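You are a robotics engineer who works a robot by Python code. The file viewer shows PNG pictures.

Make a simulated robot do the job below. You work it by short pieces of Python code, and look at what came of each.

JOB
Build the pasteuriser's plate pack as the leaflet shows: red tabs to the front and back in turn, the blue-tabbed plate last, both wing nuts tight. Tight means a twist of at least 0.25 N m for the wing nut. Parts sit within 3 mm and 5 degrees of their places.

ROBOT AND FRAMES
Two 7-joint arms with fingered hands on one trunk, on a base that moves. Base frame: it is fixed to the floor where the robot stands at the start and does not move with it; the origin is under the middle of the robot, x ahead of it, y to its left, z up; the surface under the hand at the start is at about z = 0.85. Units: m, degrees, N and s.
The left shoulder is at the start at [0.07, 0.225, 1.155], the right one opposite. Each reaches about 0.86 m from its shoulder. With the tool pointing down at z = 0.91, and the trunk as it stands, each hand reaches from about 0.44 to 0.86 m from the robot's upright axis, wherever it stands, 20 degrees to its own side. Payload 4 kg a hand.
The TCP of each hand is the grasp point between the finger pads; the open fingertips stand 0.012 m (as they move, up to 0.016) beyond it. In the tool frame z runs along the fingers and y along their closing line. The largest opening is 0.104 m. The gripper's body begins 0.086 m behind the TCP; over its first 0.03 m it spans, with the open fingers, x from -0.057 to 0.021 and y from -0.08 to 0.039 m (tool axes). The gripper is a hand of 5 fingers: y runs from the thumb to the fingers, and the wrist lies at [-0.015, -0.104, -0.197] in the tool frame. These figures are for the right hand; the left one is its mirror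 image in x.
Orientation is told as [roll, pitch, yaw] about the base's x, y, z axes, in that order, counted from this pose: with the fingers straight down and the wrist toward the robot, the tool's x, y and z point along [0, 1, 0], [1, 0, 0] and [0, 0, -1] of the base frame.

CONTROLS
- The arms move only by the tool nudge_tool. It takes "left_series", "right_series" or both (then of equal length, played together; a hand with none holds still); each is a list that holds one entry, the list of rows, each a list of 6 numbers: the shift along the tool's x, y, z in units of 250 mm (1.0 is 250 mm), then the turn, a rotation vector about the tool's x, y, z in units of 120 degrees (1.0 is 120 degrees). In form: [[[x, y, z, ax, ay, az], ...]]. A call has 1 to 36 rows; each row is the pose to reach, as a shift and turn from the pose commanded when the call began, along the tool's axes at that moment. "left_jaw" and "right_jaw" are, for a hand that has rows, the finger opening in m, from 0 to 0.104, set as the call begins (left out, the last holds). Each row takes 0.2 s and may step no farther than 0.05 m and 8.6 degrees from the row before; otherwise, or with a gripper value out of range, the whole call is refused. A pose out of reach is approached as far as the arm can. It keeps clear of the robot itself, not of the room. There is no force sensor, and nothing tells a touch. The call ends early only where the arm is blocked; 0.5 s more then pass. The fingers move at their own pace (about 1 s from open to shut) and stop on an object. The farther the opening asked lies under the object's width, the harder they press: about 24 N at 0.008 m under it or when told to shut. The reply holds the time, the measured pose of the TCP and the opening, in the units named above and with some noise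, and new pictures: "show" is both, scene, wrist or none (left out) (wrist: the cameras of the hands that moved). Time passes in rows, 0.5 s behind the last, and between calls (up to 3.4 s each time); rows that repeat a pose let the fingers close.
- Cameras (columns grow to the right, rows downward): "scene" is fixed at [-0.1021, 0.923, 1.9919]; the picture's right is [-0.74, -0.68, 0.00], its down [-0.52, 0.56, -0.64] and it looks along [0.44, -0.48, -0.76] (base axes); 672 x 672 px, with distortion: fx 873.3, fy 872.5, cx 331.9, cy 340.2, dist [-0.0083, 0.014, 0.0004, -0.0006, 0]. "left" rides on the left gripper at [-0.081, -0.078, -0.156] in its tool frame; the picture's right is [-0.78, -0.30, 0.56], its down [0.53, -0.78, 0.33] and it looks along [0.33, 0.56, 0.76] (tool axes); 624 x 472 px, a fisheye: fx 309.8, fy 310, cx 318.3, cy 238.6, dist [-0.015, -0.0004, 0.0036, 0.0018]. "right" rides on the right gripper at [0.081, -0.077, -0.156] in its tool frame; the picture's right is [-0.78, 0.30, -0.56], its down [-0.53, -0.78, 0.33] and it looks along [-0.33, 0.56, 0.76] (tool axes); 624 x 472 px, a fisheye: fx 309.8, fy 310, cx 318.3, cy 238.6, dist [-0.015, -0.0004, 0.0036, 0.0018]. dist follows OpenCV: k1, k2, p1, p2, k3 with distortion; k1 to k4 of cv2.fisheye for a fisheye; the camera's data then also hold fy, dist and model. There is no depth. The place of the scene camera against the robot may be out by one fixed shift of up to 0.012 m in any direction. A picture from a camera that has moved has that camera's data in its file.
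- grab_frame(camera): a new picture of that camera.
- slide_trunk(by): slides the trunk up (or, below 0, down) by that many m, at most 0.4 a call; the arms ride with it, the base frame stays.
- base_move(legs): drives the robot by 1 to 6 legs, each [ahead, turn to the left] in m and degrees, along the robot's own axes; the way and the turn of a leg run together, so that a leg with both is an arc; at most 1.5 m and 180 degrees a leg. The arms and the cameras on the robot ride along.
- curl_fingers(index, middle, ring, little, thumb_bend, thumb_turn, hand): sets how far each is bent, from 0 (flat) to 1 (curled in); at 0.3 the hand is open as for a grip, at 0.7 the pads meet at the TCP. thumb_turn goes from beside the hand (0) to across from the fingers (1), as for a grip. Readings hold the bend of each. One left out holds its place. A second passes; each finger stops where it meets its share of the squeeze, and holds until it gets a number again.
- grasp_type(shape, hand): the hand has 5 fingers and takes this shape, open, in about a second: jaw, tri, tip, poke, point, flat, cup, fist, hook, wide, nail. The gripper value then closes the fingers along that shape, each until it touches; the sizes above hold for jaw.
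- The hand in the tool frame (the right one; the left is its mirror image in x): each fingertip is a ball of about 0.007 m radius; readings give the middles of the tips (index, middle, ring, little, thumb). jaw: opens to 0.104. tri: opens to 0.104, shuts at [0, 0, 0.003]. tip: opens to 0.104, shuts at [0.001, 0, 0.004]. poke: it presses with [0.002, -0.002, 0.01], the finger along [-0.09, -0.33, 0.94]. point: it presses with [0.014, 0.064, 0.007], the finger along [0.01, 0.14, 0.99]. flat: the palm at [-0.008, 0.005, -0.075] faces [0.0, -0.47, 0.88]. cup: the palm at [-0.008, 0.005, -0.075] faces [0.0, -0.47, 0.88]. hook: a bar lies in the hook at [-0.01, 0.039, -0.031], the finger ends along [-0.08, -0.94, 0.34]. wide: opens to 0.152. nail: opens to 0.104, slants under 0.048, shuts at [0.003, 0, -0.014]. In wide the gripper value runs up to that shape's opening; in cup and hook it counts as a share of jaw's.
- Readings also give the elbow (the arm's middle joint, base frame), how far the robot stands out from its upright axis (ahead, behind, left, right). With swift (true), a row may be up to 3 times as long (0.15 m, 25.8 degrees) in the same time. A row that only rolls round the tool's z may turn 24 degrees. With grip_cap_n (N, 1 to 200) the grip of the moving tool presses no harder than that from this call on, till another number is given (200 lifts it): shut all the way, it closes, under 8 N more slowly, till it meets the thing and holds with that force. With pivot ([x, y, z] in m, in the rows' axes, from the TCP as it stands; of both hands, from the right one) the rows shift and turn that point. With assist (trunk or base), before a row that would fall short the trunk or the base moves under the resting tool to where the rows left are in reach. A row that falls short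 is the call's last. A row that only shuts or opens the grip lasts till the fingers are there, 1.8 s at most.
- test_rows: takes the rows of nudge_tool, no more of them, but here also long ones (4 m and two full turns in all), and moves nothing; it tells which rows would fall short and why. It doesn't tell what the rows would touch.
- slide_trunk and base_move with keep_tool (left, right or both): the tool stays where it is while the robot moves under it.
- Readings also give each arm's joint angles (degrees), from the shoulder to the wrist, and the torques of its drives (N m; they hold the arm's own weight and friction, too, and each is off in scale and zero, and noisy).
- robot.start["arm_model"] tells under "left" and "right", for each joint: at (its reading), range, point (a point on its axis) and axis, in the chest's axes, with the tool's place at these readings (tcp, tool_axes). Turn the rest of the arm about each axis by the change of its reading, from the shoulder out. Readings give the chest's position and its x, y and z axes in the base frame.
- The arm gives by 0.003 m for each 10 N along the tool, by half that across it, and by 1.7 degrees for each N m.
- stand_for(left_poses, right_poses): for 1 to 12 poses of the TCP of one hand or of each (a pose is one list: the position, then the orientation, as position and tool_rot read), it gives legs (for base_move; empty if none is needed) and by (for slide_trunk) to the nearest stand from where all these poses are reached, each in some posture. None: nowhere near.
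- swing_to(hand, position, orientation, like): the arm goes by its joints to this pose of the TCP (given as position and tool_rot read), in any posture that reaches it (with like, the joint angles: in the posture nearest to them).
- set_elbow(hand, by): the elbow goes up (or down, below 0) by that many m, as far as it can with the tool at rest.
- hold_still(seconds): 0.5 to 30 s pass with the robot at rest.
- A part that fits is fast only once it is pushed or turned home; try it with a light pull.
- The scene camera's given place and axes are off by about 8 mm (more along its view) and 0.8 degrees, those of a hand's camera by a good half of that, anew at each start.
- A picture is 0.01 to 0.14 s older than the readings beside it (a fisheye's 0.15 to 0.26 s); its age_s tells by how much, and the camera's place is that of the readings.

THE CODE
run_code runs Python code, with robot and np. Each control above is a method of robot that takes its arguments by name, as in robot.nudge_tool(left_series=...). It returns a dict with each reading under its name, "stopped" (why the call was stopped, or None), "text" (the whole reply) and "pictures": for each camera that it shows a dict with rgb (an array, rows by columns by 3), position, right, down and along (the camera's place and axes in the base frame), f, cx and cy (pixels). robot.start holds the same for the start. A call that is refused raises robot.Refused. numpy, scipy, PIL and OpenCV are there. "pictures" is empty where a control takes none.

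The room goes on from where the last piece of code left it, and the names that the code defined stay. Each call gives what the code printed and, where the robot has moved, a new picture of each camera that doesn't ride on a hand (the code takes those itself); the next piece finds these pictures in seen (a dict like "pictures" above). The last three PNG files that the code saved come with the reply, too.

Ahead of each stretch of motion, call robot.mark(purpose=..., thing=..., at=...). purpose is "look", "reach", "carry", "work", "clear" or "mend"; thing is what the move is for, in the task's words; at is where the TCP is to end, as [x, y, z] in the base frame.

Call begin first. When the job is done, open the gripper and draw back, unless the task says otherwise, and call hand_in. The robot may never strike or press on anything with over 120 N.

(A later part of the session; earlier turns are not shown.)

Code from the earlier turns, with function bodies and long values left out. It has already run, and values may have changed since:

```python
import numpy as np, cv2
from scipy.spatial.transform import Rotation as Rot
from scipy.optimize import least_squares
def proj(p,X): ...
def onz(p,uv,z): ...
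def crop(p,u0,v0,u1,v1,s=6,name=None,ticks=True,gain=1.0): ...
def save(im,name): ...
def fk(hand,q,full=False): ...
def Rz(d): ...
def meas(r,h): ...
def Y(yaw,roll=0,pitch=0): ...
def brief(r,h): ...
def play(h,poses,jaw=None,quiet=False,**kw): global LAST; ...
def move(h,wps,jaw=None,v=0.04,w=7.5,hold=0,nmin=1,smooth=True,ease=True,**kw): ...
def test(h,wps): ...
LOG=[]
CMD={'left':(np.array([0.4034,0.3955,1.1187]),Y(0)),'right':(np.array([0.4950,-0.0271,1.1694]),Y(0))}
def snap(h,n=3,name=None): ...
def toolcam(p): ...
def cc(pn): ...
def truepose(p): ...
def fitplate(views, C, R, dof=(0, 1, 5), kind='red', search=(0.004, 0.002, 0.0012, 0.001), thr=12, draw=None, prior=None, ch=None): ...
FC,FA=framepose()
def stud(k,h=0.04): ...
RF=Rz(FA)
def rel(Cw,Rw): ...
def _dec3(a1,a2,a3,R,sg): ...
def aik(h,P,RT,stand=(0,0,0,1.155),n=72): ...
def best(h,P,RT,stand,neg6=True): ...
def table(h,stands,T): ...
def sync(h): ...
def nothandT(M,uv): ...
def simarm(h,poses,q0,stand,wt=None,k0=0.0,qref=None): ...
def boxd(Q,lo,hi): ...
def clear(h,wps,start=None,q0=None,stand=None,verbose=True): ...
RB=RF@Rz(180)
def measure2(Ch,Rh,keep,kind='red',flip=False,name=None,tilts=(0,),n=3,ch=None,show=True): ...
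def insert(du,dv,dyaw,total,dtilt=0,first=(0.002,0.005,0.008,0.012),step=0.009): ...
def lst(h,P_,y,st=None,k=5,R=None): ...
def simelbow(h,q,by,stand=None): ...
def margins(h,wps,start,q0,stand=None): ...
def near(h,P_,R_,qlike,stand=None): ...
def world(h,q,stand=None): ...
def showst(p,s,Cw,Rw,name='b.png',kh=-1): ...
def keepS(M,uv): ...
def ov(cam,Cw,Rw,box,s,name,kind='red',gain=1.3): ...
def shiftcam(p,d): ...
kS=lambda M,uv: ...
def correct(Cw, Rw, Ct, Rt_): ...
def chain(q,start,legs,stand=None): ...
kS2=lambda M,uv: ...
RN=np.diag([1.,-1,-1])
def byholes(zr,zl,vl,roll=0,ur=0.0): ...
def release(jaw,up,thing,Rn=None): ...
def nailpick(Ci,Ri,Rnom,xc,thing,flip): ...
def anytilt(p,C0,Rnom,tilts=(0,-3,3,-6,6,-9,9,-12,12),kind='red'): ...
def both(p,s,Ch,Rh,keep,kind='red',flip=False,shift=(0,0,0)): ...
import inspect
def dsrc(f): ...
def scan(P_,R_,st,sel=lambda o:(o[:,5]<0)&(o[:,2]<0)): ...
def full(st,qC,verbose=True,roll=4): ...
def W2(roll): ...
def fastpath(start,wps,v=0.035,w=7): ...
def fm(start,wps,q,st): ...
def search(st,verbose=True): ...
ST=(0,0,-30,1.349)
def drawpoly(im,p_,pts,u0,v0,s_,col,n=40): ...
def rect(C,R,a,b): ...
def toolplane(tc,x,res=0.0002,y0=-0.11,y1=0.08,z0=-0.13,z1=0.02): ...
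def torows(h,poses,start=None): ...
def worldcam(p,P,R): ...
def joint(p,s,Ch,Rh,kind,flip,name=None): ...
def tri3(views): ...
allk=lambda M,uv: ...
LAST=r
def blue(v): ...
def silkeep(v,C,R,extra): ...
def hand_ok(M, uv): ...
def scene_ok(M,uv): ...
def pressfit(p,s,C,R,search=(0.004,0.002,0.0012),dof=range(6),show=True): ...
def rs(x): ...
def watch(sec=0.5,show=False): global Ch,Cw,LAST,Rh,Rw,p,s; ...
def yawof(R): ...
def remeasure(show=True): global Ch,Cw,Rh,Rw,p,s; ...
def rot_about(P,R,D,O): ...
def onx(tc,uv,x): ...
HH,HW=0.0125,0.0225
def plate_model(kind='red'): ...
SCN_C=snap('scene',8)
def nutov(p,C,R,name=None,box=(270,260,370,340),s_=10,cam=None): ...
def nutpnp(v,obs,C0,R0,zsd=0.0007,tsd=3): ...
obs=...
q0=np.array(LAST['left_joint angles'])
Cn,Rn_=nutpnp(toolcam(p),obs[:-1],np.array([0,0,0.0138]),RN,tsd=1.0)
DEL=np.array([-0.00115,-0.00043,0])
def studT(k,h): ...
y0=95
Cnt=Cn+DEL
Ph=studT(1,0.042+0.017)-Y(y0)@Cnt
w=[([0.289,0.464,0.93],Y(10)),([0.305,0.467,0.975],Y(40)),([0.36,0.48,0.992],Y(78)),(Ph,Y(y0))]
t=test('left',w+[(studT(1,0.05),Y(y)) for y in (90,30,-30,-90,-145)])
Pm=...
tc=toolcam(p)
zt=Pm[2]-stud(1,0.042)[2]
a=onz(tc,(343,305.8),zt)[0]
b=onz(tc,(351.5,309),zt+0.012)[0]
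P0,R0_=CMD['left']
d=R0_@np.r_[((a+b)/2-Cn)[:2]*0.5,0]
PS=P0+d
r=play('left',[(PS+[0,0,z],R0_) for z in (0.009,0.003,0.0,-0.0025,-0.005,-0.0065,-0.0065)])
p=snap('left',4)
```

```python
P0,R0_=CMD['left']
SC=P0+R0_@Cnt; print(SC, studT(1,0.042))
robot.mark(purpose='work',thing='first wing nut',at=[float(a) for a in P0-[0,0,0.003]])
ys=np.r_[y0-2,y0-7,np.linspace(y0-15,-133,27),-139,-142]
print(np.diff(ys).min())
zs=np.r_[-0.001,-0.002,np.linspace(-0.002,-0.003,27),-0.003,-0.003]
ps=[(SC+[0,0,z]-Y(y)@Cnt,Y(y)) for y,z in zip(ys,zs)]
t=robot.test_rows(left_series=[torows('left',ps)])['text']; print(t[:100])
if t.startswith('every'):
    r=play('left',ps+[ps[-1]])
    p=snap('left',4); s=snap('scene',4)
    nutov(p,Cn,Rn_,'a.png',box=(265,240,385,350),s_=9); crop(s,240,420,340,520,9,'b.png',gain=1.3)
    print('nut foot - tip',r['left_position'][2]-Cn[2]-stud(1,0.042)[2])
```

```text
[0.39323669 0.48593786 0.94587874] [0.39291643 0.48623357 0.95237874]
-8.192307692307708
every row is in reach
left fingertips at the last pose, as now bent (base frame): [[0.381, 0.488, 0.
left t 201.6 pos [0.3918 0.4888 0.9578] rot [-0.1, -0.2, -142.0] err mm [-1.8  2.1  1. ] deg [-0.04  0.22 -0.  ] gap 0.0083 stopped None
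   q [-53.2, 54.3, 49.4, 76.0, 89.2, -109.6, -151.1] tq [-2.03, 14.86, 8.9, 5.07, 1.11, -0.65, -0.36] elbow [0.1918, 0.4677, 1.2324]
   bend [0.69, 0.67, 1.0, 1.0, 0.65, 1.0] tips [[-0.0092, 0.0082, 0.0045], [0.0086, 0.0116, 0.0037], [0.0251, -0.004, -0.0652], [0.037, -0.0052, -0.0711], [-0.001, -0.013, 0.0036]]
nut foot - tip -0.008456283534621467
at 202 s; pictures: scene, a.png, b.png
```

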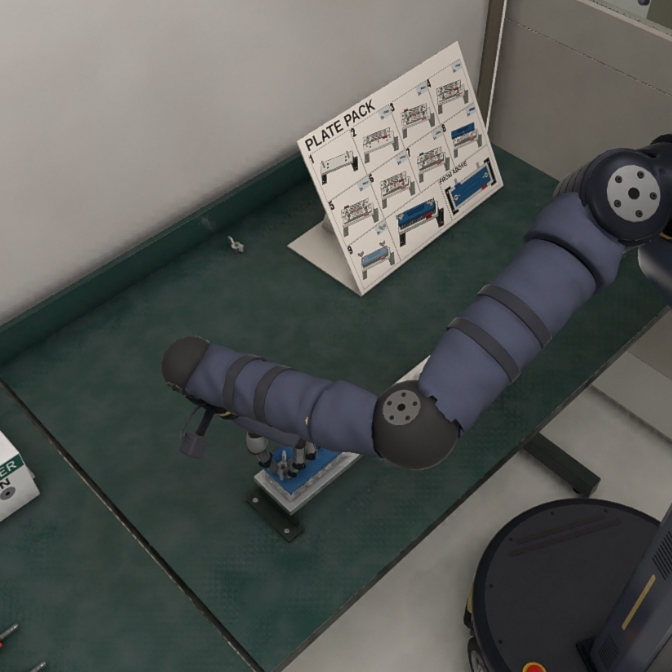

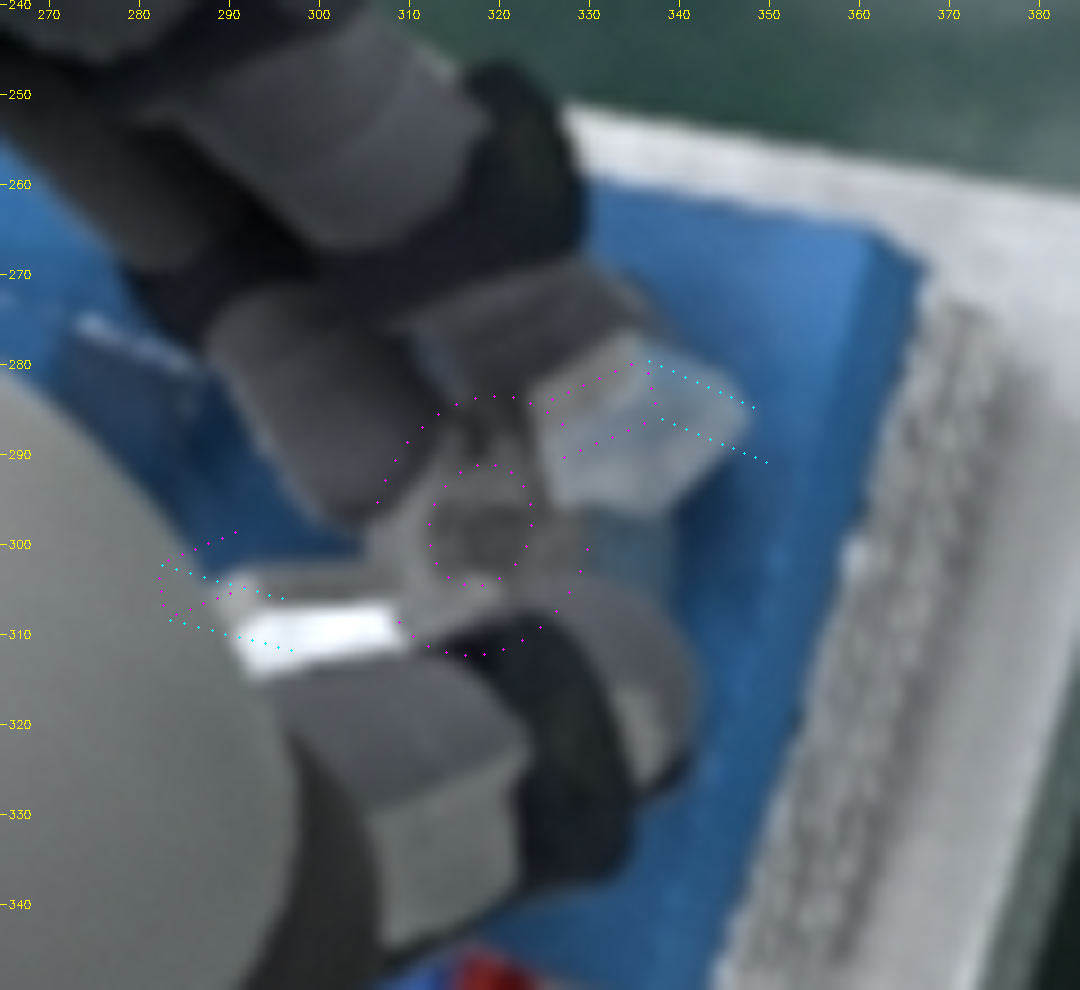

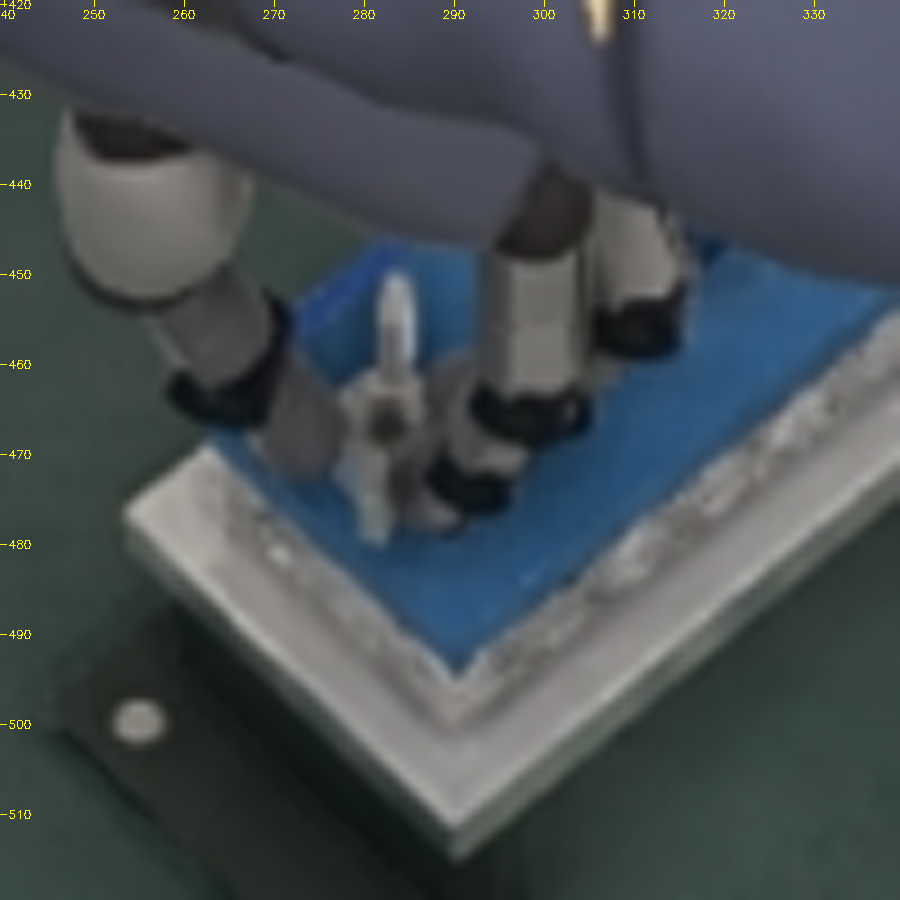

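```python
PIC_s1=p; SCN_s1=s
P0,R0_=CMD['left']; tq_a=np.array(LAST['left_joint torques']); za=LAST['left_position'][2]
P1=P0+[-0.001,0.0012,0.005]
r=play('left',[(P1,R0_),(P1,R0_)])
print('rose',r['left_position'][2]-za,'torque change',np.array(r['left_joint torques'])-tq_a)
p=snap('left',4); s=snap('scene',4)
a=crop(PIC_s1,275,250,385,340,7,gain=1.6); b=crop(p,275,250,385,340,7,gain=1.6)
c=crop(SCN_s1,262,440,307,485,14,gain=1.4); d=crop(s,262,440,307,485,14,gain=1.4)
save(np.hstack([a,b]),'a.png'); save(np.hstack([c,d]),'b.png')
```

```text
left t 202.2 pos [0.3936 0.4904 0.9592] rot [0.0, -0.2, -142.0] err mm [ 1.   2.5 -2.6] deg [-0.12  0.16 -0.  ] gap 0.0081 stopped None
   q [-53.5, 54.2, 50.0, 76.3, 89.3, -109.9, -151.1] tq [-2.25, 16.04, 10.94, 5.27, 0.91, -1.43, -0.13] elbow [0.1905, 0.4672, 1.2309]
   bend [0.68, 0.66, 1.0, 1.0, 0.66, 1.0] tips [[-0.0087, 0.0092, 0.0043], [0.0101, 0.012, 0.0043], [0.0251, -0.004, -0.0652], [0.037, -0.0052, -0.0711], [0.0001, -0.0119, 0.002]]
rose 0.0014000000000000679 torque change [-0.22  1.18  2.04  0.2  -0.2  -0.78  0.23]
at 202 s; pictures: scene, a.png, b.png
```

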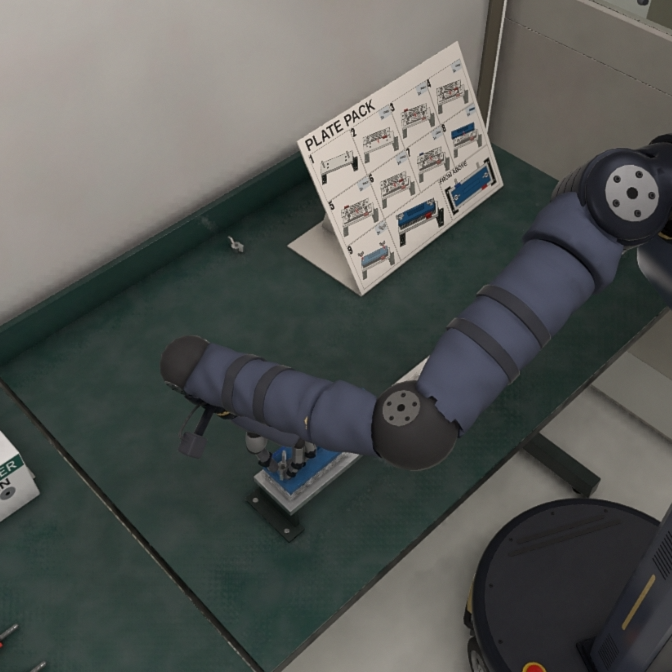

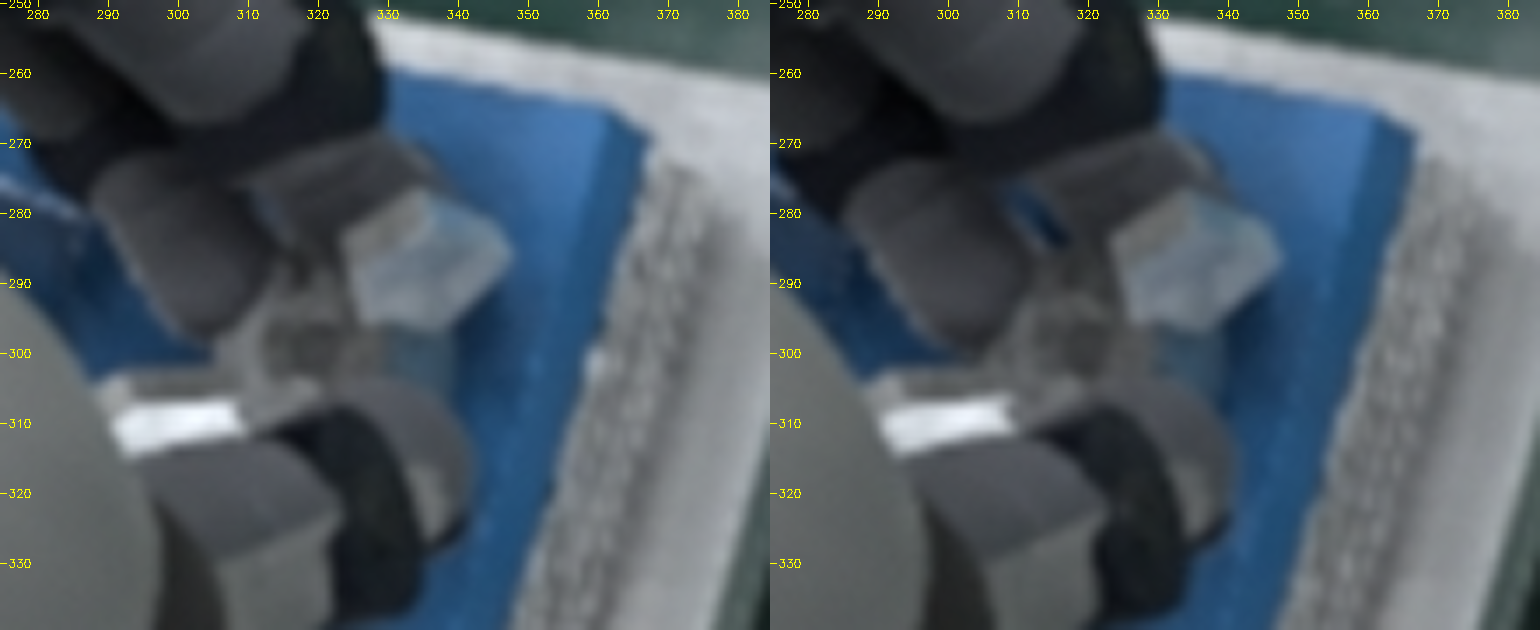

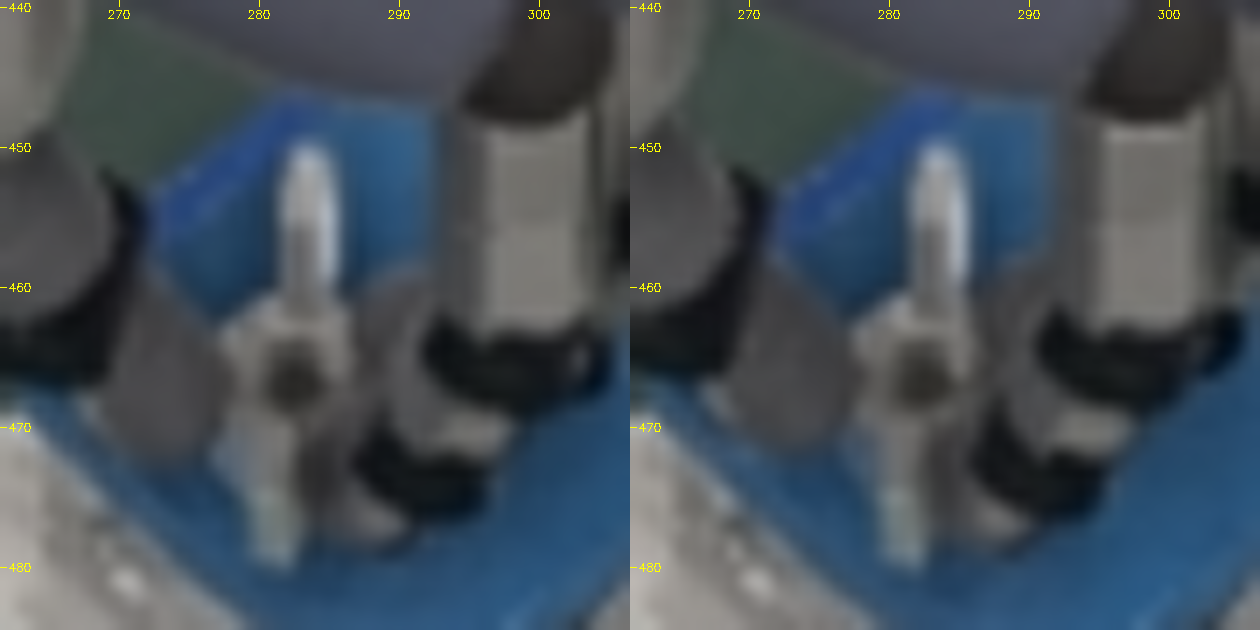

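```python
P0,R0_=CMD['left']
P1=P0-[0,0,0.003]
robot.mark(purpose='work',thing='first wing nut',at=[float(a) for a in studT(1,0.05)])
r=play('left',[(P1,R0_)],jaw=0.032,grip_cap_n=200)
if r['left_finger_gap']<0.026: r=play('left',[(P1,R0_)])
ysp=-110
S1=np.array([0.3926,0.4870])
w=[(P1+[0,0,0.012],R0_),(P1+[0,0,0.027],Y(-138)),([S1[0],S1[1],0.992],Y(ysp))]
r=move('left',w,v=0.016,w=7.5)
r=robot.grasp_type(shape='poke',hand='left'); LAST=r; LOG.append(r); brief(r,'left')
p=snap('left',4); s=snap('scene',6)
crop(p,230,200,450,400,4,'a.png',gain=1.5); crop(s,240,420,340,520,9,'b.png',gain=1.3)
```

```text
left t 202.9 pos [0.3929 0.4888 0.9593] rot [-0.1, 0.0, -142.0] err mm [0.3 0.9 0.5] deg [ 0.08  0.06 -0.  ] gap 0.0119 stopped None
   q [-53.4, 54.3, 50.0, 76.2, 89.2, -109.9, -151.0] tq [-2.73, 13.19, 8.5, 3.76, 0.51, -0.81, -0.09] elbow [0.1905, 0.4672, 1.2309]
   bend [0.66, 0.63, 1.0, 1.0, 0.64, 1.0] tips [[-0.0098, 0.0118, 0.0044], [0.0102, 0.015, 0.0053], [0.0251, -0.004, -0.0652], [0.037, -0.0052, -0.0711], [-0.001, -0.0147, 0.0033]]
left t 203.6 pos [0.3926 0.4882 0.9595] rot [-0.1, 0.0, -142.0] err mm [-0.   0.3  0.7] deg [ 0.08  0.06 -0.  ] gap 0.0315 stopped None
   q [-53.4, 54.2, 50.0, 76.4, 89.1, -109.9, -151.0] tq [-2.94, 12.48, 8.17, 3.03, 0.3, -0.79, -0.09] elbow [0.1911, 0.4705, 1.2312]
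   bend [0.57, 0.58, 0.96, 0.97, 0.58, 1.0] tips [[-0.0089, 0.023, 0.0046], [0.0082, 0.023, 0.0039], [0.0249, -0.007, -0.056], [0.0364, -0.0089, -0.0627], [-0.0003, -0.0242, 0.0034]]
left t 205.3 pos [0.392  0.4874 0.9909] rot [-0.3, -0.1, -110.0] err mm [-0.6  0.4 -1.1] deg [ 0.01  0.32 -0.  ] gap 0.0315 stopped None
   q [-52.4, 46.8, 63.3, 77.5, 94.9, -110.1, -124.6] tq [-3.69, 12.78, 8.63, 4.51, 0.5, -0.45, -0.11] elbow [0.1577, 0.4642, 1.2141]
   bend [0.57, 0.58, 0.95, 0.96, 0.58, 1.0] tips [[-0.0089, 0.023, 0.0046], [0.0082, 0.023, 0.0039], [0.0251, -0.0067, -0.0556], [0.0354, -0.009, -0.0615], [-0.0003, -0.0242, 0.0034]]
left t 206.9 pos [0.3921 0.4875 0.9909] rot [-0.1, 0.1, -110.2] err mm [-0.5  0.5 -1.1] deg [ 0.13  0.06 -0.2 ] gap 0.0 stopped None
   q [-52.4, 46.8, 63.3, 77.5, 94.9, -110.1, -124.7] tq [-3.59, 13.35, 8.6, 4.49, 0.49, -0.51, -0.11] elbow [0.16, 0.4614, 1.2143]
   bend [0.72, 0.92, 0.93, 0.93, 1.0, 0.86] tips [[-0.0028, -0.005, 0.0011], [0.0092, -0.0038, -0.0454], [0.025, -0.0072, -0.0526], [0.0376, -0.0083, -0.0569], [-0.0154, 0.0044, -0.0364]]
at 207 s; pictures: scene, a.png, b.png
```

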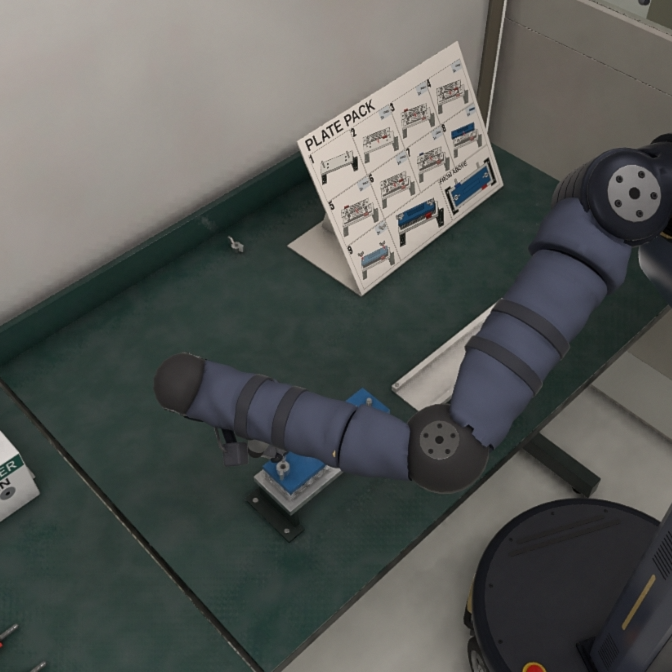

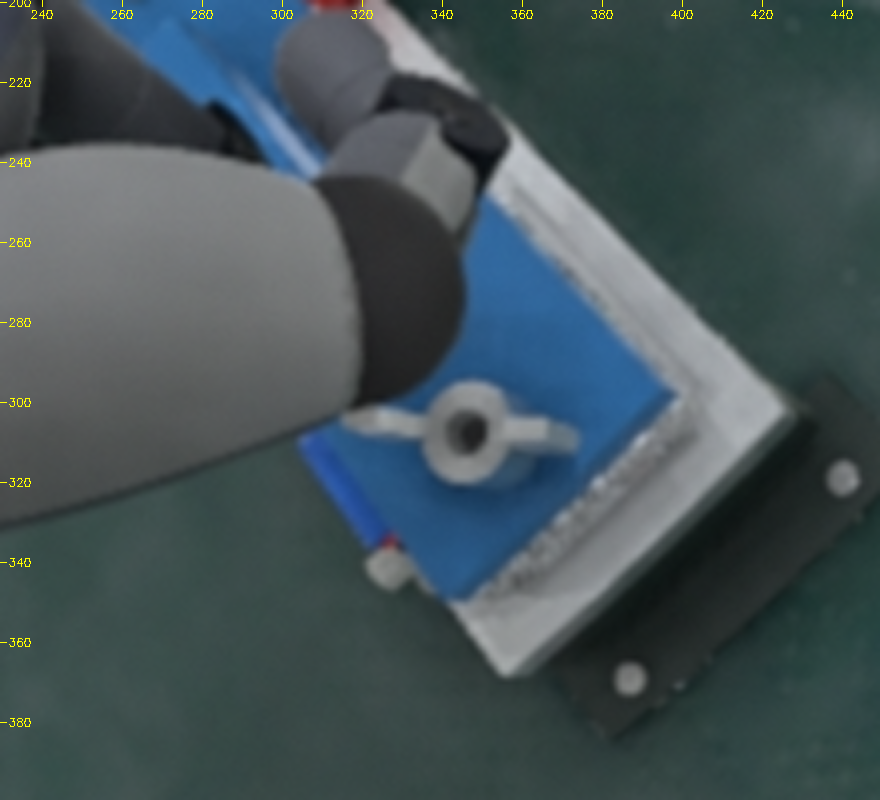

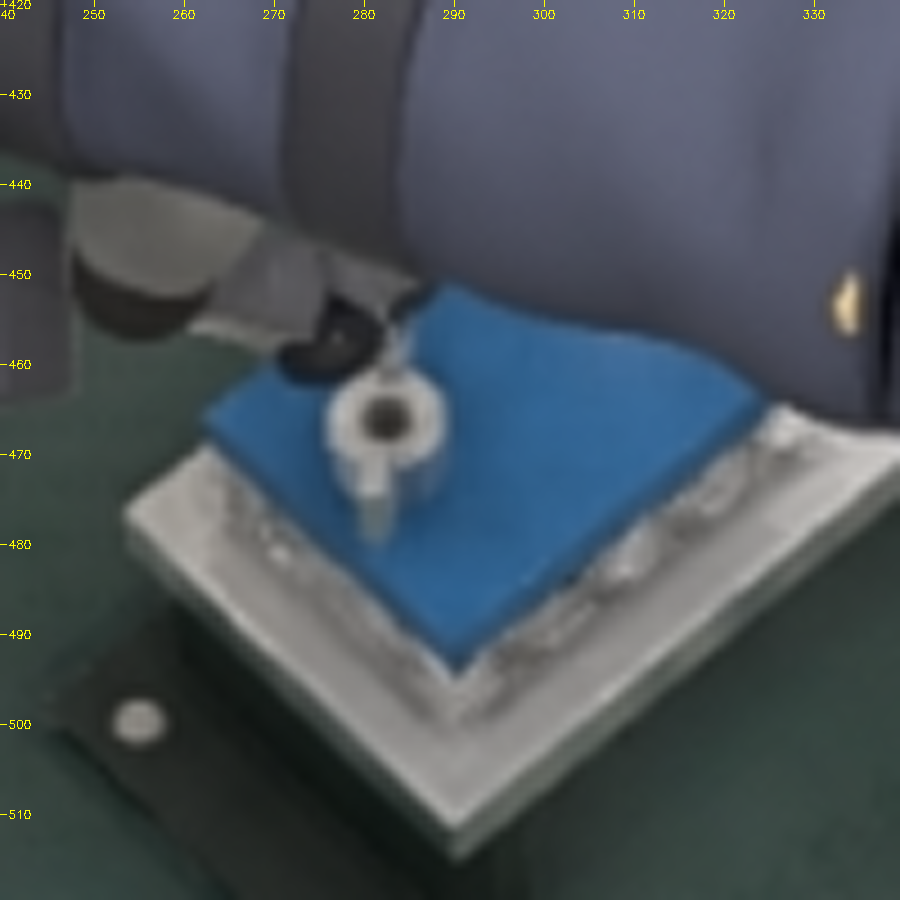

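```python
Pt,Rt=truepose(p); P2,R2=meas(LAST,'left'); Pm=(Pt+P2+CMD['left'][0]+[0,0,-0.001])/3
wc=worldcam(p,Pm,R2); sc=cc(s)
X,e=tri3([(wc,(346,231)),(sc,(276.5,457))]); print('thumb IP',R2.T@(X-Pm),e)
X,e=tri3([(wc,(330,275)),(sc,(254,452))]); print('thumb MCP',R2.T@(X-Pm),e)
print('stud tip in scene',proj(sc,np.array([stud(1,0.042),stud(1,0.052)])))
def ang(R): return np.degrees(np.arctan2(R[1,0],R[0,0]))
hubonly=lambda M,uv: (M[:,2]<0.02)&(np.hypot(M[:,0],M[:,1])>0.006)
Cn0=stud(1,0.042-0.0085)
kh=lambda M,uv: (uv[:,0]>324)&(np.hypot(M[:,0],M[:,1])>0.006)
C,R,info=fitplate([(wc,kh),(sc,hubonly)],Cn0,Rz(-50),dof=(0,1,2,5),kind='nut',search=(0.002,0.001),thr=6,draw='a.png'); print(C,C[2]-stud(1,0.042)[2],ang(R),info)
C2,R2_,info=fitplate([(sc,hubonly)],Cn0,R,dof=(2,),kind='nut',search=(0.002,0.001),thr=6,draw='b.png'); print('scene z only',C2[2]-stud(1,0.042)[2],info)
# pressure plate top from the full view
scb=blue(cc(SCN_C)); Cp0=FC+[0,0,0.029]
notab=lambda M,uv: ~((uv[:,0]<292)&(uv[:,0]>266)&(uv[:,1]<460))&((np.abs(M[:,0])>0.0999)|(np.abs(M[:,1])>0.0289))
for z in (0.027,0.029,0.031):
    Cp,Rp,info=fitplate([(scb,silkeep(scb,Cp0,RB,notab))],FC+[0,0,z],RB,dof=(0,1,5),kind='box',search=(0.002,0.001),thr=6,ch=0); print(z,rel(Cp,Rp@Rz(180)),info['med'])
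```

```text
thumb IP [-0.0578355  -0.02857086 -0.0867008 ] [0.59, 0.59]
thumb MCP [-0.06545303 -0.05890789 -0.1276346 ] [1.69, 1.69]
stud tip in scene [[282.63350285 467.22443124]
 [282.23878109 463.35848784]]
[0.39313858 0.48760947 0.94390504] -0.008473698513787764 -51.64110852049539 {'n': 71, 'med': 0.12, 'sd': array([0.11, 0.18, 0.36, 3.97]), 'bias': array([ 0.15,  0.  , -0.1 ,  0.  ])}
scene z only -0.009524981922435671 {'n': 30, 'med': 0.06, 'sd': array([0.09]), 'bias': array([0.18, 0.  , 0.  , 0.  ])}
0.027 right hole-tip [ -3.06  -1.91 -15.  ] left hole-tip [ -3.06  -1.45 -15.  ] rot [0.   0.   0.15] 0.12
0.029 right hole-tip [ -1.92  -0.9  -13.  ] left hole-tip [ -1.92  -0.45 -13.  ] rot [0.   0.   0.15] 0.1
0.031 right hole-tip [ -0.84   0.13 -11.  ] left hole-tip [ -0.84   0.54 -11.  ] rot [0.   0.   0.14] 0.08
at 207 s; pictures: a.png, b.png
```

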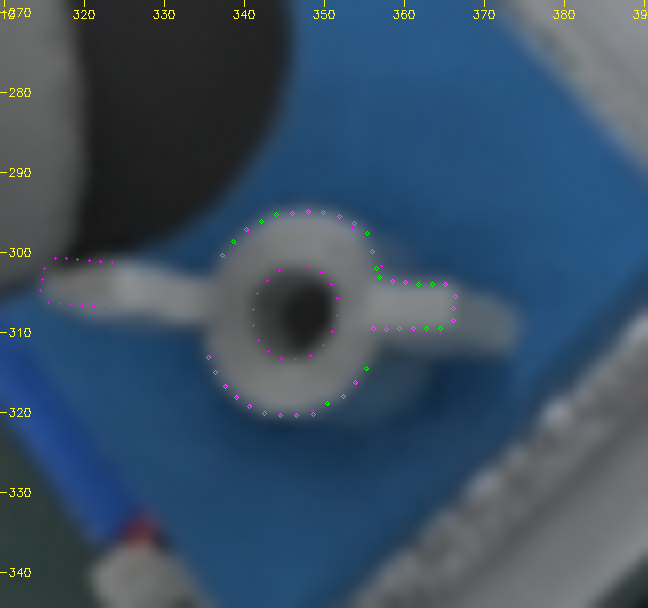

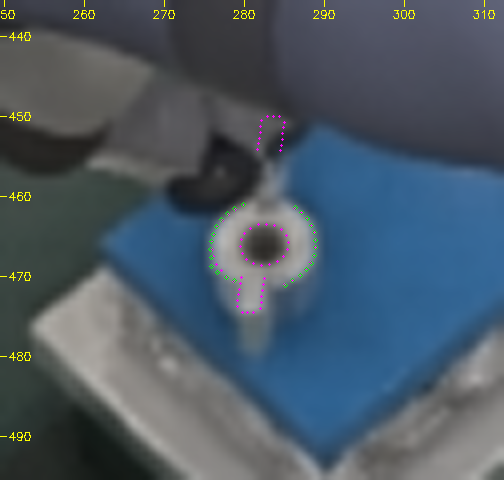

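```python
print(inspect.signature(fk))
def jac(q,tip):
    out=fk('left',np.array(q,float)); p_,R_,pts,axs=out[:4]
    X=p_+R_@np.array(tip); Rb=Rz(ST[2])
    Jv=np.array([np.cross(a,X-o) for a,o in zip(axs,pts)])@Rb.T; Jw=np.array(axs)@Rb.T
    return Jv,Jw
SIG=np.array([1,1.2,0.8,0.8,0.15,0.2,0.06])
def force(r,tq0,tip=None):
    tip=r['left_fingertips'][0] if tip is None else tip
    Jv,Jw=jac(r['left_joint angles'],tip); d=np.array(r['left_joint torques'])-tq0
    F,*_=np.linalg.lstsq(Jv/SIG[:,None],d/SIG,rcond=None)
    return F   # force that the finger puts on the world
TQS=np.mean([LOG[-1]['left_joint torques'],LOG[-2]['left_joint torques']],0)
S1=np.array([0.3926,0.4875]); RS=Y(ysp); TIP=np.array(LAST['left_fingertips'][0]); RAD=0.0182
def fpose(a,zb,S=None,rad=None):
    S=S1 if S is None else S; rad=rad or RAD
    return (np.array([S[0]+rad*np.cos(np.radians(a)),S[1]+rad*np.sin(np.radians(a)),zb])-RS@TIP,RS)
def report(r,S=None):
    S=S1 if S is None else S
    P_,R_=meas(r,'left'); tp=P_+R_@np.array(r['left_fingertips'][0]); d=tp[:2]-S
    a=np.degrees(np.arctan2(d[1],d[0])); F=force(r,TQS); et=np.array([d[1],-d[0]])/np.linalg.norm(d)
    print('  t',r['time'],'tip angle',round(a,1),'r',round(np.linalg.norm(d)*1000,1),'z',round(tp[2],4),'tip in tool',r['left_fingertips'][0],'F',F.round(1),'twist',round(float(F[:2]@et*np.linalg.norm(d)),3),'lag mm',((CMD['left'][0]-P_)*1000).round(1),r['stopped'])
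ZB=0.9568
P0,R0_=CMD['left']
A0=200
ps=[(fpose(A0+5,0.978)[0],RS),fpose(A0,0.965),fpose(A0-8,ZB)]
r=play('left',ps,quiet=True); report(r)
TQS=(TQS+np.array(r['left_joint torques']))/2
if np.linalg.norm(np.array(r['left_fingertips'][0])-TIP)>0.002: TIP=np.array(r['left_fingertips'][0]); print('tip changed')
AC=A0-8
def sweep(da,step=26,zb=None):
    global AC
    n=int(np.ceil(da/step)); As=AC-da*np.arange(1,n+1)/n; AC=As[-1]
    r=play('left',[fpose(a,zb or ZB) for a in As],quiet=True); print('cmd angle',round((AC+180)%360-180,1),'total',round(AC,1),end=''); report(r); return r
r=sweep(33+120)
p=snap('left',3); s=snap('scene',4)
crop(p,230,200,450,400,4,'a.png',gain=1.5); crop(s,240,420,340,520,9,'b.png',gain=1.3)
```

```text
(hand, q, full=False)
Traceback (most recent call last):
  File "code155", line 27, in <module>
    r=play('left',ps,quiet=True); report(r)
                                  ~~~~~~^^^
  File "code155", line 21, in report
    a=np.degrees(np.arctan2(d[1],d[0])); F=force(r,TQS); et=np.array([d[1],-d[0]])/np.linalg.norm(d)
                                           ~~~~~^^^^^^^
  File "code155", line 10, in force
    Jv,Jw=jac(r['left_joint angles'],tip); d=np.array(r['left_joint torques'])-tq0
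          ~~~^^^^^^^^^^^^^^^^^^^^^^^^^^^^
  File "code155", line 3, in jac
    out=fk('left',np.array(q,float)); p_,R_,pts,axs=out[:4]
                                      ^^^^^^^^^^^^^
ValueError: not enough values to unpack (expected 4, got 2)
at 208 s; pictures: scene
```

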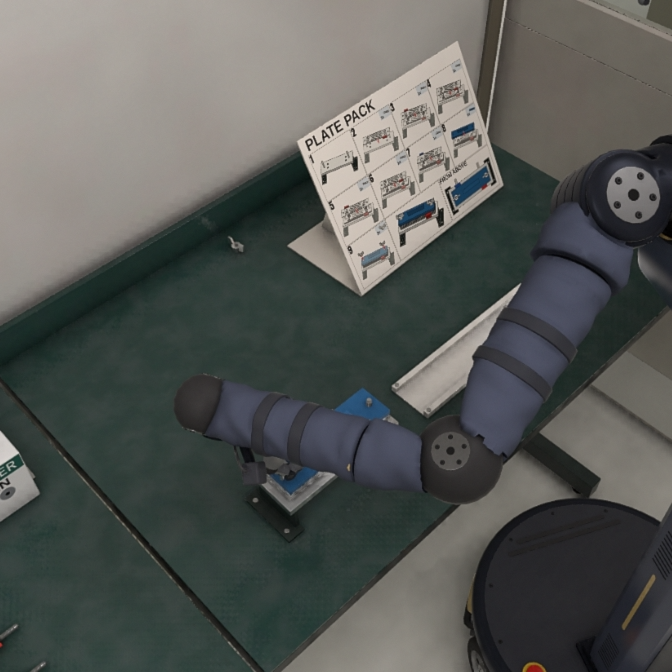

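```python
def jac(q,tip):
    p_,R_,pts,axs=fk('left',np.array(q,float),True)
    X=p_+R_@np.array(tip); Rb=Rz(ST[2])
    Jv=np.array([np.cross(a,X-o) for a,o in zip(axs,pts)])@Rb.T; Jw=np.array(axs)@Rb.T
    return Jv,Jw
report(LAST); print(LAST['left_joint torques'],TQS); print(jac(LAST['left_joint angles'],TIP)[0].round(3))
p=snap('left',3); s=snap('scene',4)
crop(p,230,200,450,400,4,'a.png',gain=1.5); crop(s,240,420,340,520,9,'b.png',gain=1.3)
```

```text
t 208.0 tip angle -176.5 r 17.9 z 0.9597 tip in tool [-0.0045, -0.0087, -0.0012] F [-0.9 -0.4  0.1] twist -0.006 lag mm [-0.2  1.4 -0.6] None
[-4.46, 12.43, 8.55, 4.6, 0.53, -0.6, -0.05] [-3.64  13.065  8.615  4.5    0.495 -0.48  -0.11 ]
[[ 0.339 -0.196  0.014]
 [ 0.375  0.045  0.231]
 [ 0.204  0.149  0.228]
 [ 0.133 -0.202  0.103]
 [ 0.073 -0.193  0.065]
 [ 0.202  0.041 -0.071]
 [-0.042  0.     0.011]]
at 208 s; pictures: a.png, b.png
```

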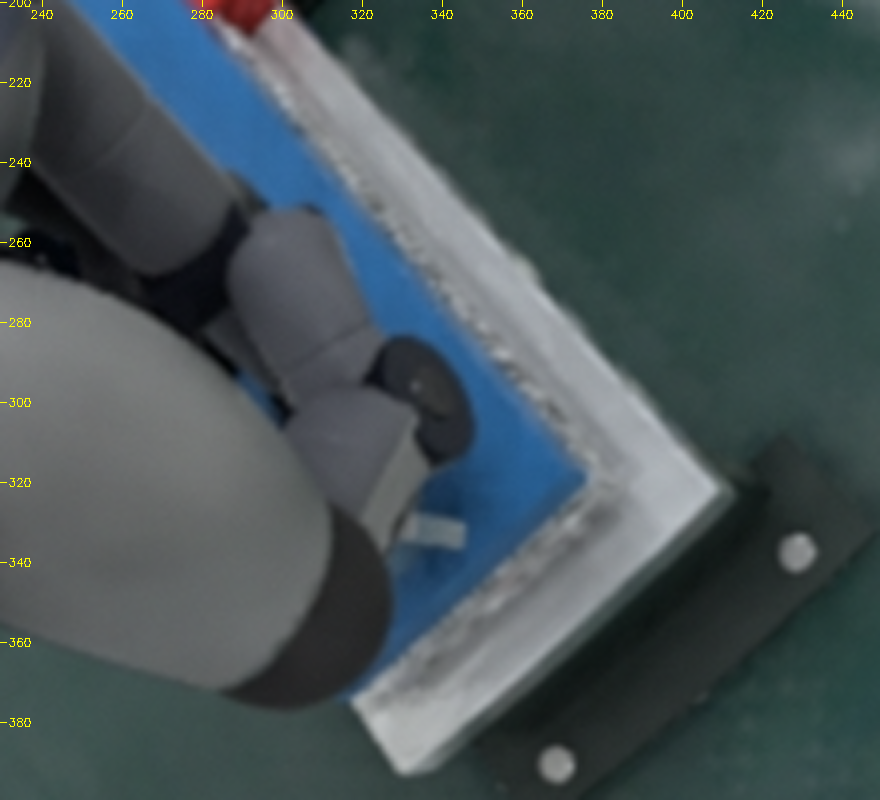

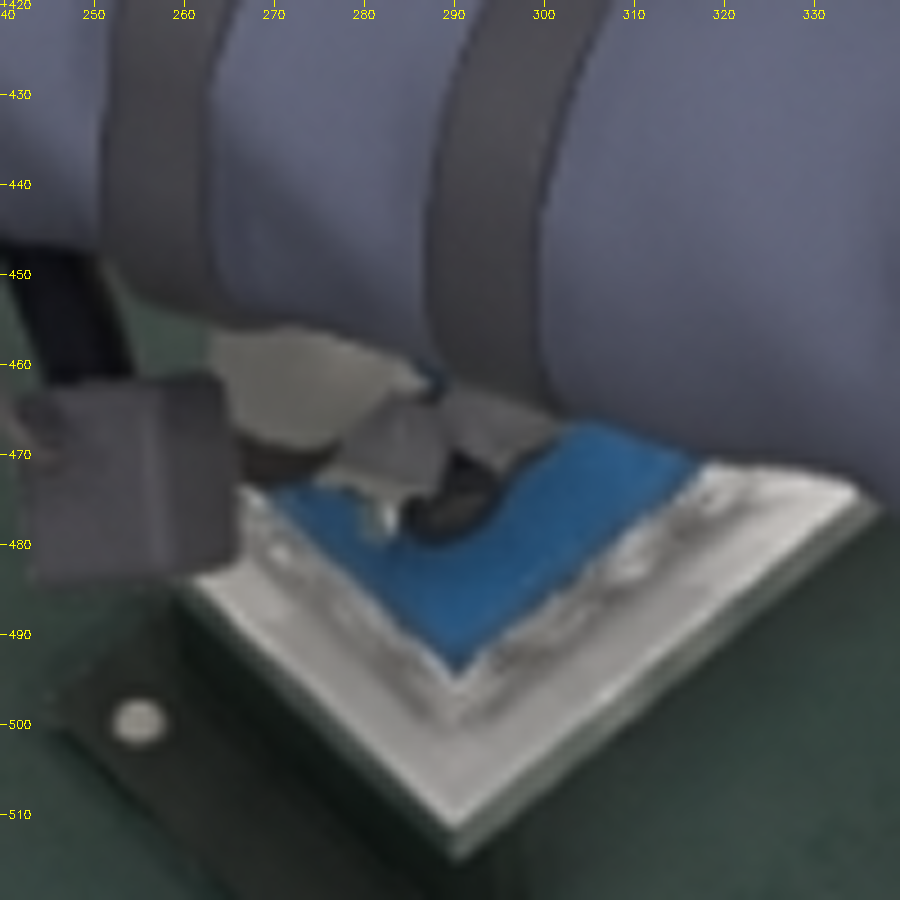

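```python
for r in LOG[-2:]: print(r['time'],r['left_shape'],r['left_finger_gap'],r['left_bend'],r['left_fingertips'])
r=robot.hold_still(seconds=0.5); LAST=r; LOG.append(r)
print(r['time'],r['left_shape'],r['left_finger_gap'],r['left_bend'],r['left_fingertips']); report(r)
p=snap('left',3); crop(p,130,170,450,420,3,'a.png',gain=1.5)
```

```text
206.9 poke 0.0 [0.72, 0.92, 0.93, 0.93, 1.0, 0.86] [[-0.0028, -0.005, 0.0011], [0.0092, -0.0038, -0.0454], [0.025, -0.0072, -0.0526], [0.0376, -0.0083, -0.0569], [-0.0154, 0.0044, -0.0364]]
208.0 poke 0.0 [0.74, 0.93, 0.95, 0.96, 1.0, 0.87] [[-0.0045, -0.0087, -0.0012], [0.0091, -0.0042, -0.0477], [0.0255, -0.0073, -0.0553], [0.0368, -0.0081, -0.0621], [-0.0148, 0.0014, -0.0364]]
208.5 poke 0.0 [0.74, 0.93, 0.95, 0.96, 1.0, 0.88] [[-0.0044, -0.0105, -0.0003], [0.0091, -0.0042, -0.0477], [0.0255, -0.0073, -0.0553], [0.0368, -0.0081, -0.0621], [-0.0151, 0.0019, -0.0345]]
  t 208.5 tip angle 178.4 r 17.1 z 0.9589 tip in tool [-0.0044, -0.0105, -0.0003] F [-0.8 -0.6 -1.1] twist -0.01 lag mm [-0.3  1.5 -0.7] None
at 209 s; pictures: scene, a.png
```

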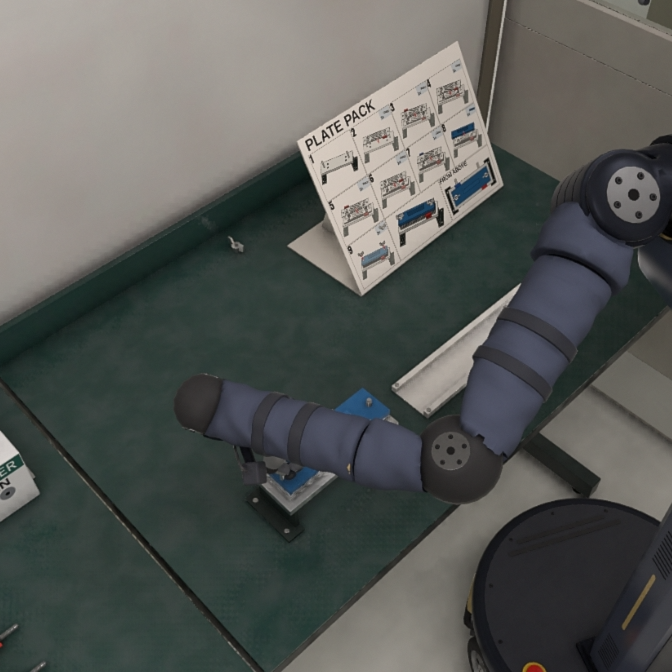

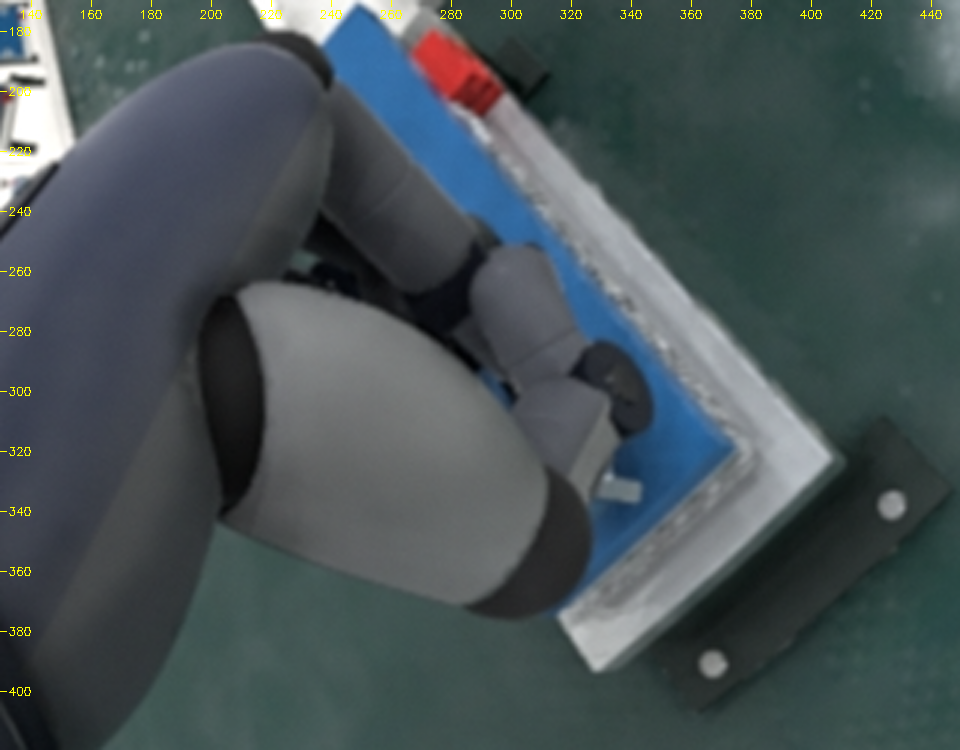

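```python
TQS=np.mean([LOG[-1]['left_joint torques'],LOG[-2]['left_joint torques'],LOG[-3]['left_joint torques']],0)
TIP=np.array([-0.0044,-0.0100,-0.0005]); AC=178.0; ZB=0.9565
def sweep(da,step=26,zb=None):
    global AC
    n=int(np.ceil(da/step)); As=AC-da*np.arange(1,n+1)/n; AC=As[-1]
    r=play('left',[fpose(a,zb or ZB) for a in As],quiet=True); print('cmd angle',round((AC+180)%360-180,1),'total',round(AC,1),end=''); report(r); return r
r=sweep(20+120)
p=snap('left',3); s=snap('scene',4)
crop(p,230,200,450,400,4,'a.png',gain=1.5); crop(s,240,420,340,520,9,'b.png',gain=1.3)
```

```text
cmd angle 38.0 total 38.0  t 210.2 tip angle 11.0 r 15.8 z 0.9539 tip in tool [-0.0035, -0.0019, 0.0022] F [ 0.7 -3.2 -3.1] twist 0.051 lag mm [-3.   0.3 -0.1] None
at 210 s; pictures: scene, a.png, b.png
```

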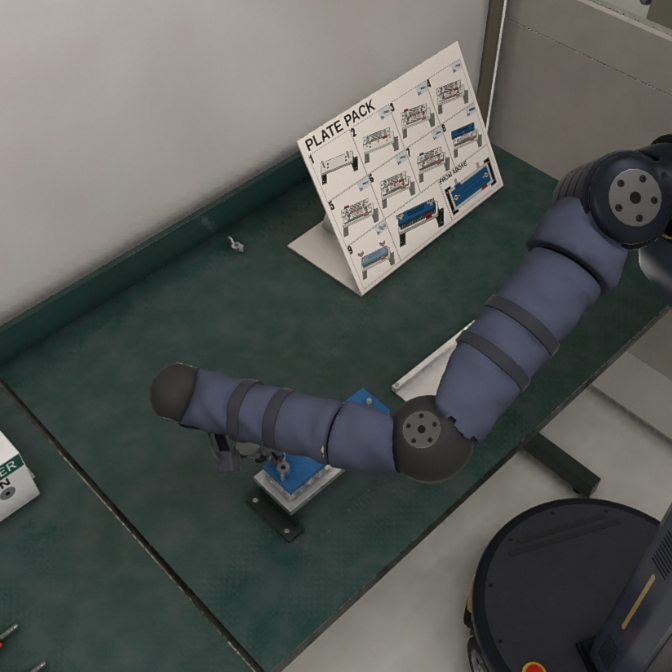

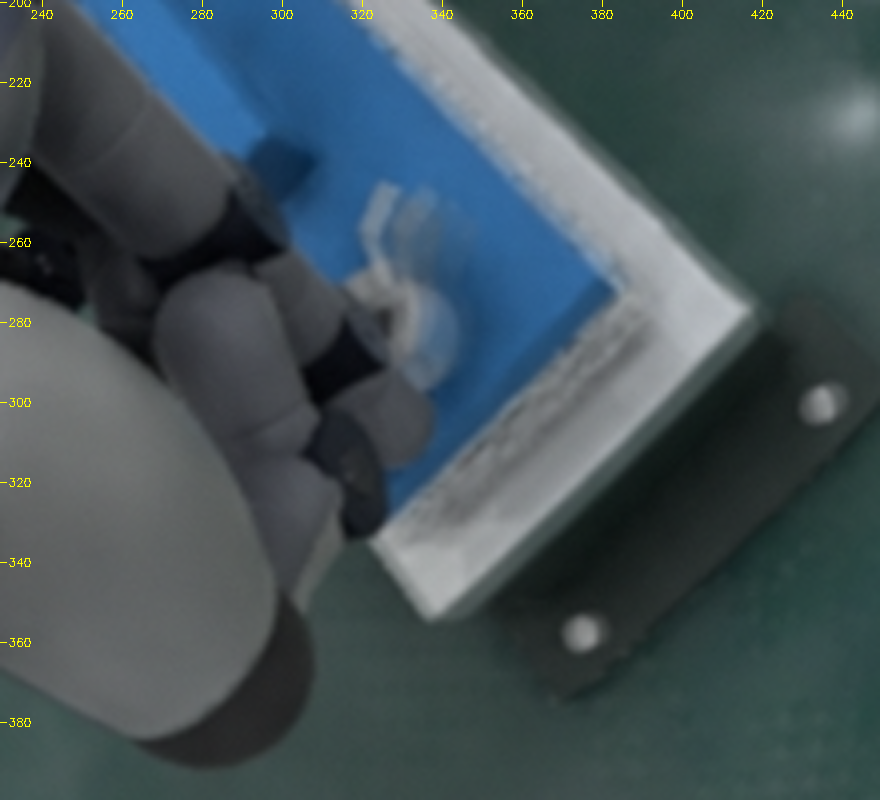

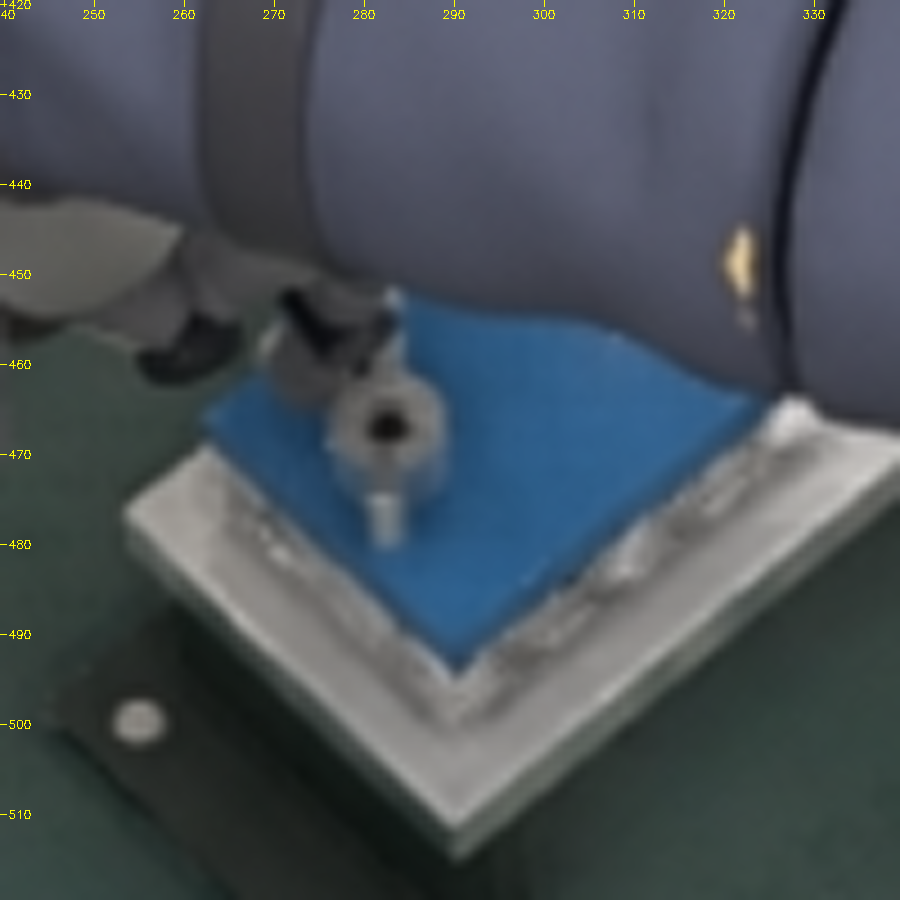

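```python
print(LAST['left_fingertips'],LAST['left_bend'])
s=snap('scene',8); sc=cc(s)
def nutz(sc,k,a0,keep,name=None):
    C0=stud(k,0.042-0.0095)
    C2,R2_,info=fitplate([(sc,keep)],C0,Rz(a0),dof=(2,),kind='nut',search=(0.002,0.001),thr=6,draw=name)
    return round((C2[2]-stud(k,0.042)[2])*1000,2),info['n'],info['med'],info['bias']
k1=lambda M,uv: (M[:,2]<0.02)&(np.hypot(M[:,0],M[:,1])>0.006)&((uv[:,1]>465)|(uv[:,0]>286))
k2=lambda M,uv: (M[:,2]<0.02)&(np.hypot(M[:,0],M[:,1])<0.006)
print(nutz(sc,1,-47,k1,'a.png'))
def darkc(s_,u0=282.5,v0=466.5):
    g=np.asarray(s_['rgb'],float).mean(2); U,V=np.meshgrid(np.arange(278,288),np.arange(462,472)); P_=g[V,U]
    m=np.hypot(U-u0,V-v0)<3.6; w_=np.clip(np.percentile(P_[m],80)-P_,0,None)*m; w_=w_**2
    return (w_*U).sum()/w_.sum(),(w_*V).sum()/w_.sum()
print(darkc(s),darkc(SCN_s1))
a=crop(SCN_s1,270,455,300,485,22,gain=1.4); b=crop(s,270,455,300,485,22,gain=1.4); save(np.hstack([a,b]),'b.png')
```

```text
[[-0.0035, -0.0019, 0.0022], [0.0091, -0.0042, -0.0477], [0.0255, -0.0073, -0.0553], [0.0368, -0.0081, -0.0621], [-0.0062, -0.0036, -0.041]] [0.71, 0.93, 0.95, 0.96, 1.0, 1.0]
(np.float64(-10.31), 23, 0.05, array([0.09, 0.  , 0.  , 0.  ]))
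(np.float64(282.59866886876006), np.float64(466.89496982393877)) (np.float64(282.6542435430282), np.float64(467.041274437601))
at 210 s; pictures: a.png, b.png
```

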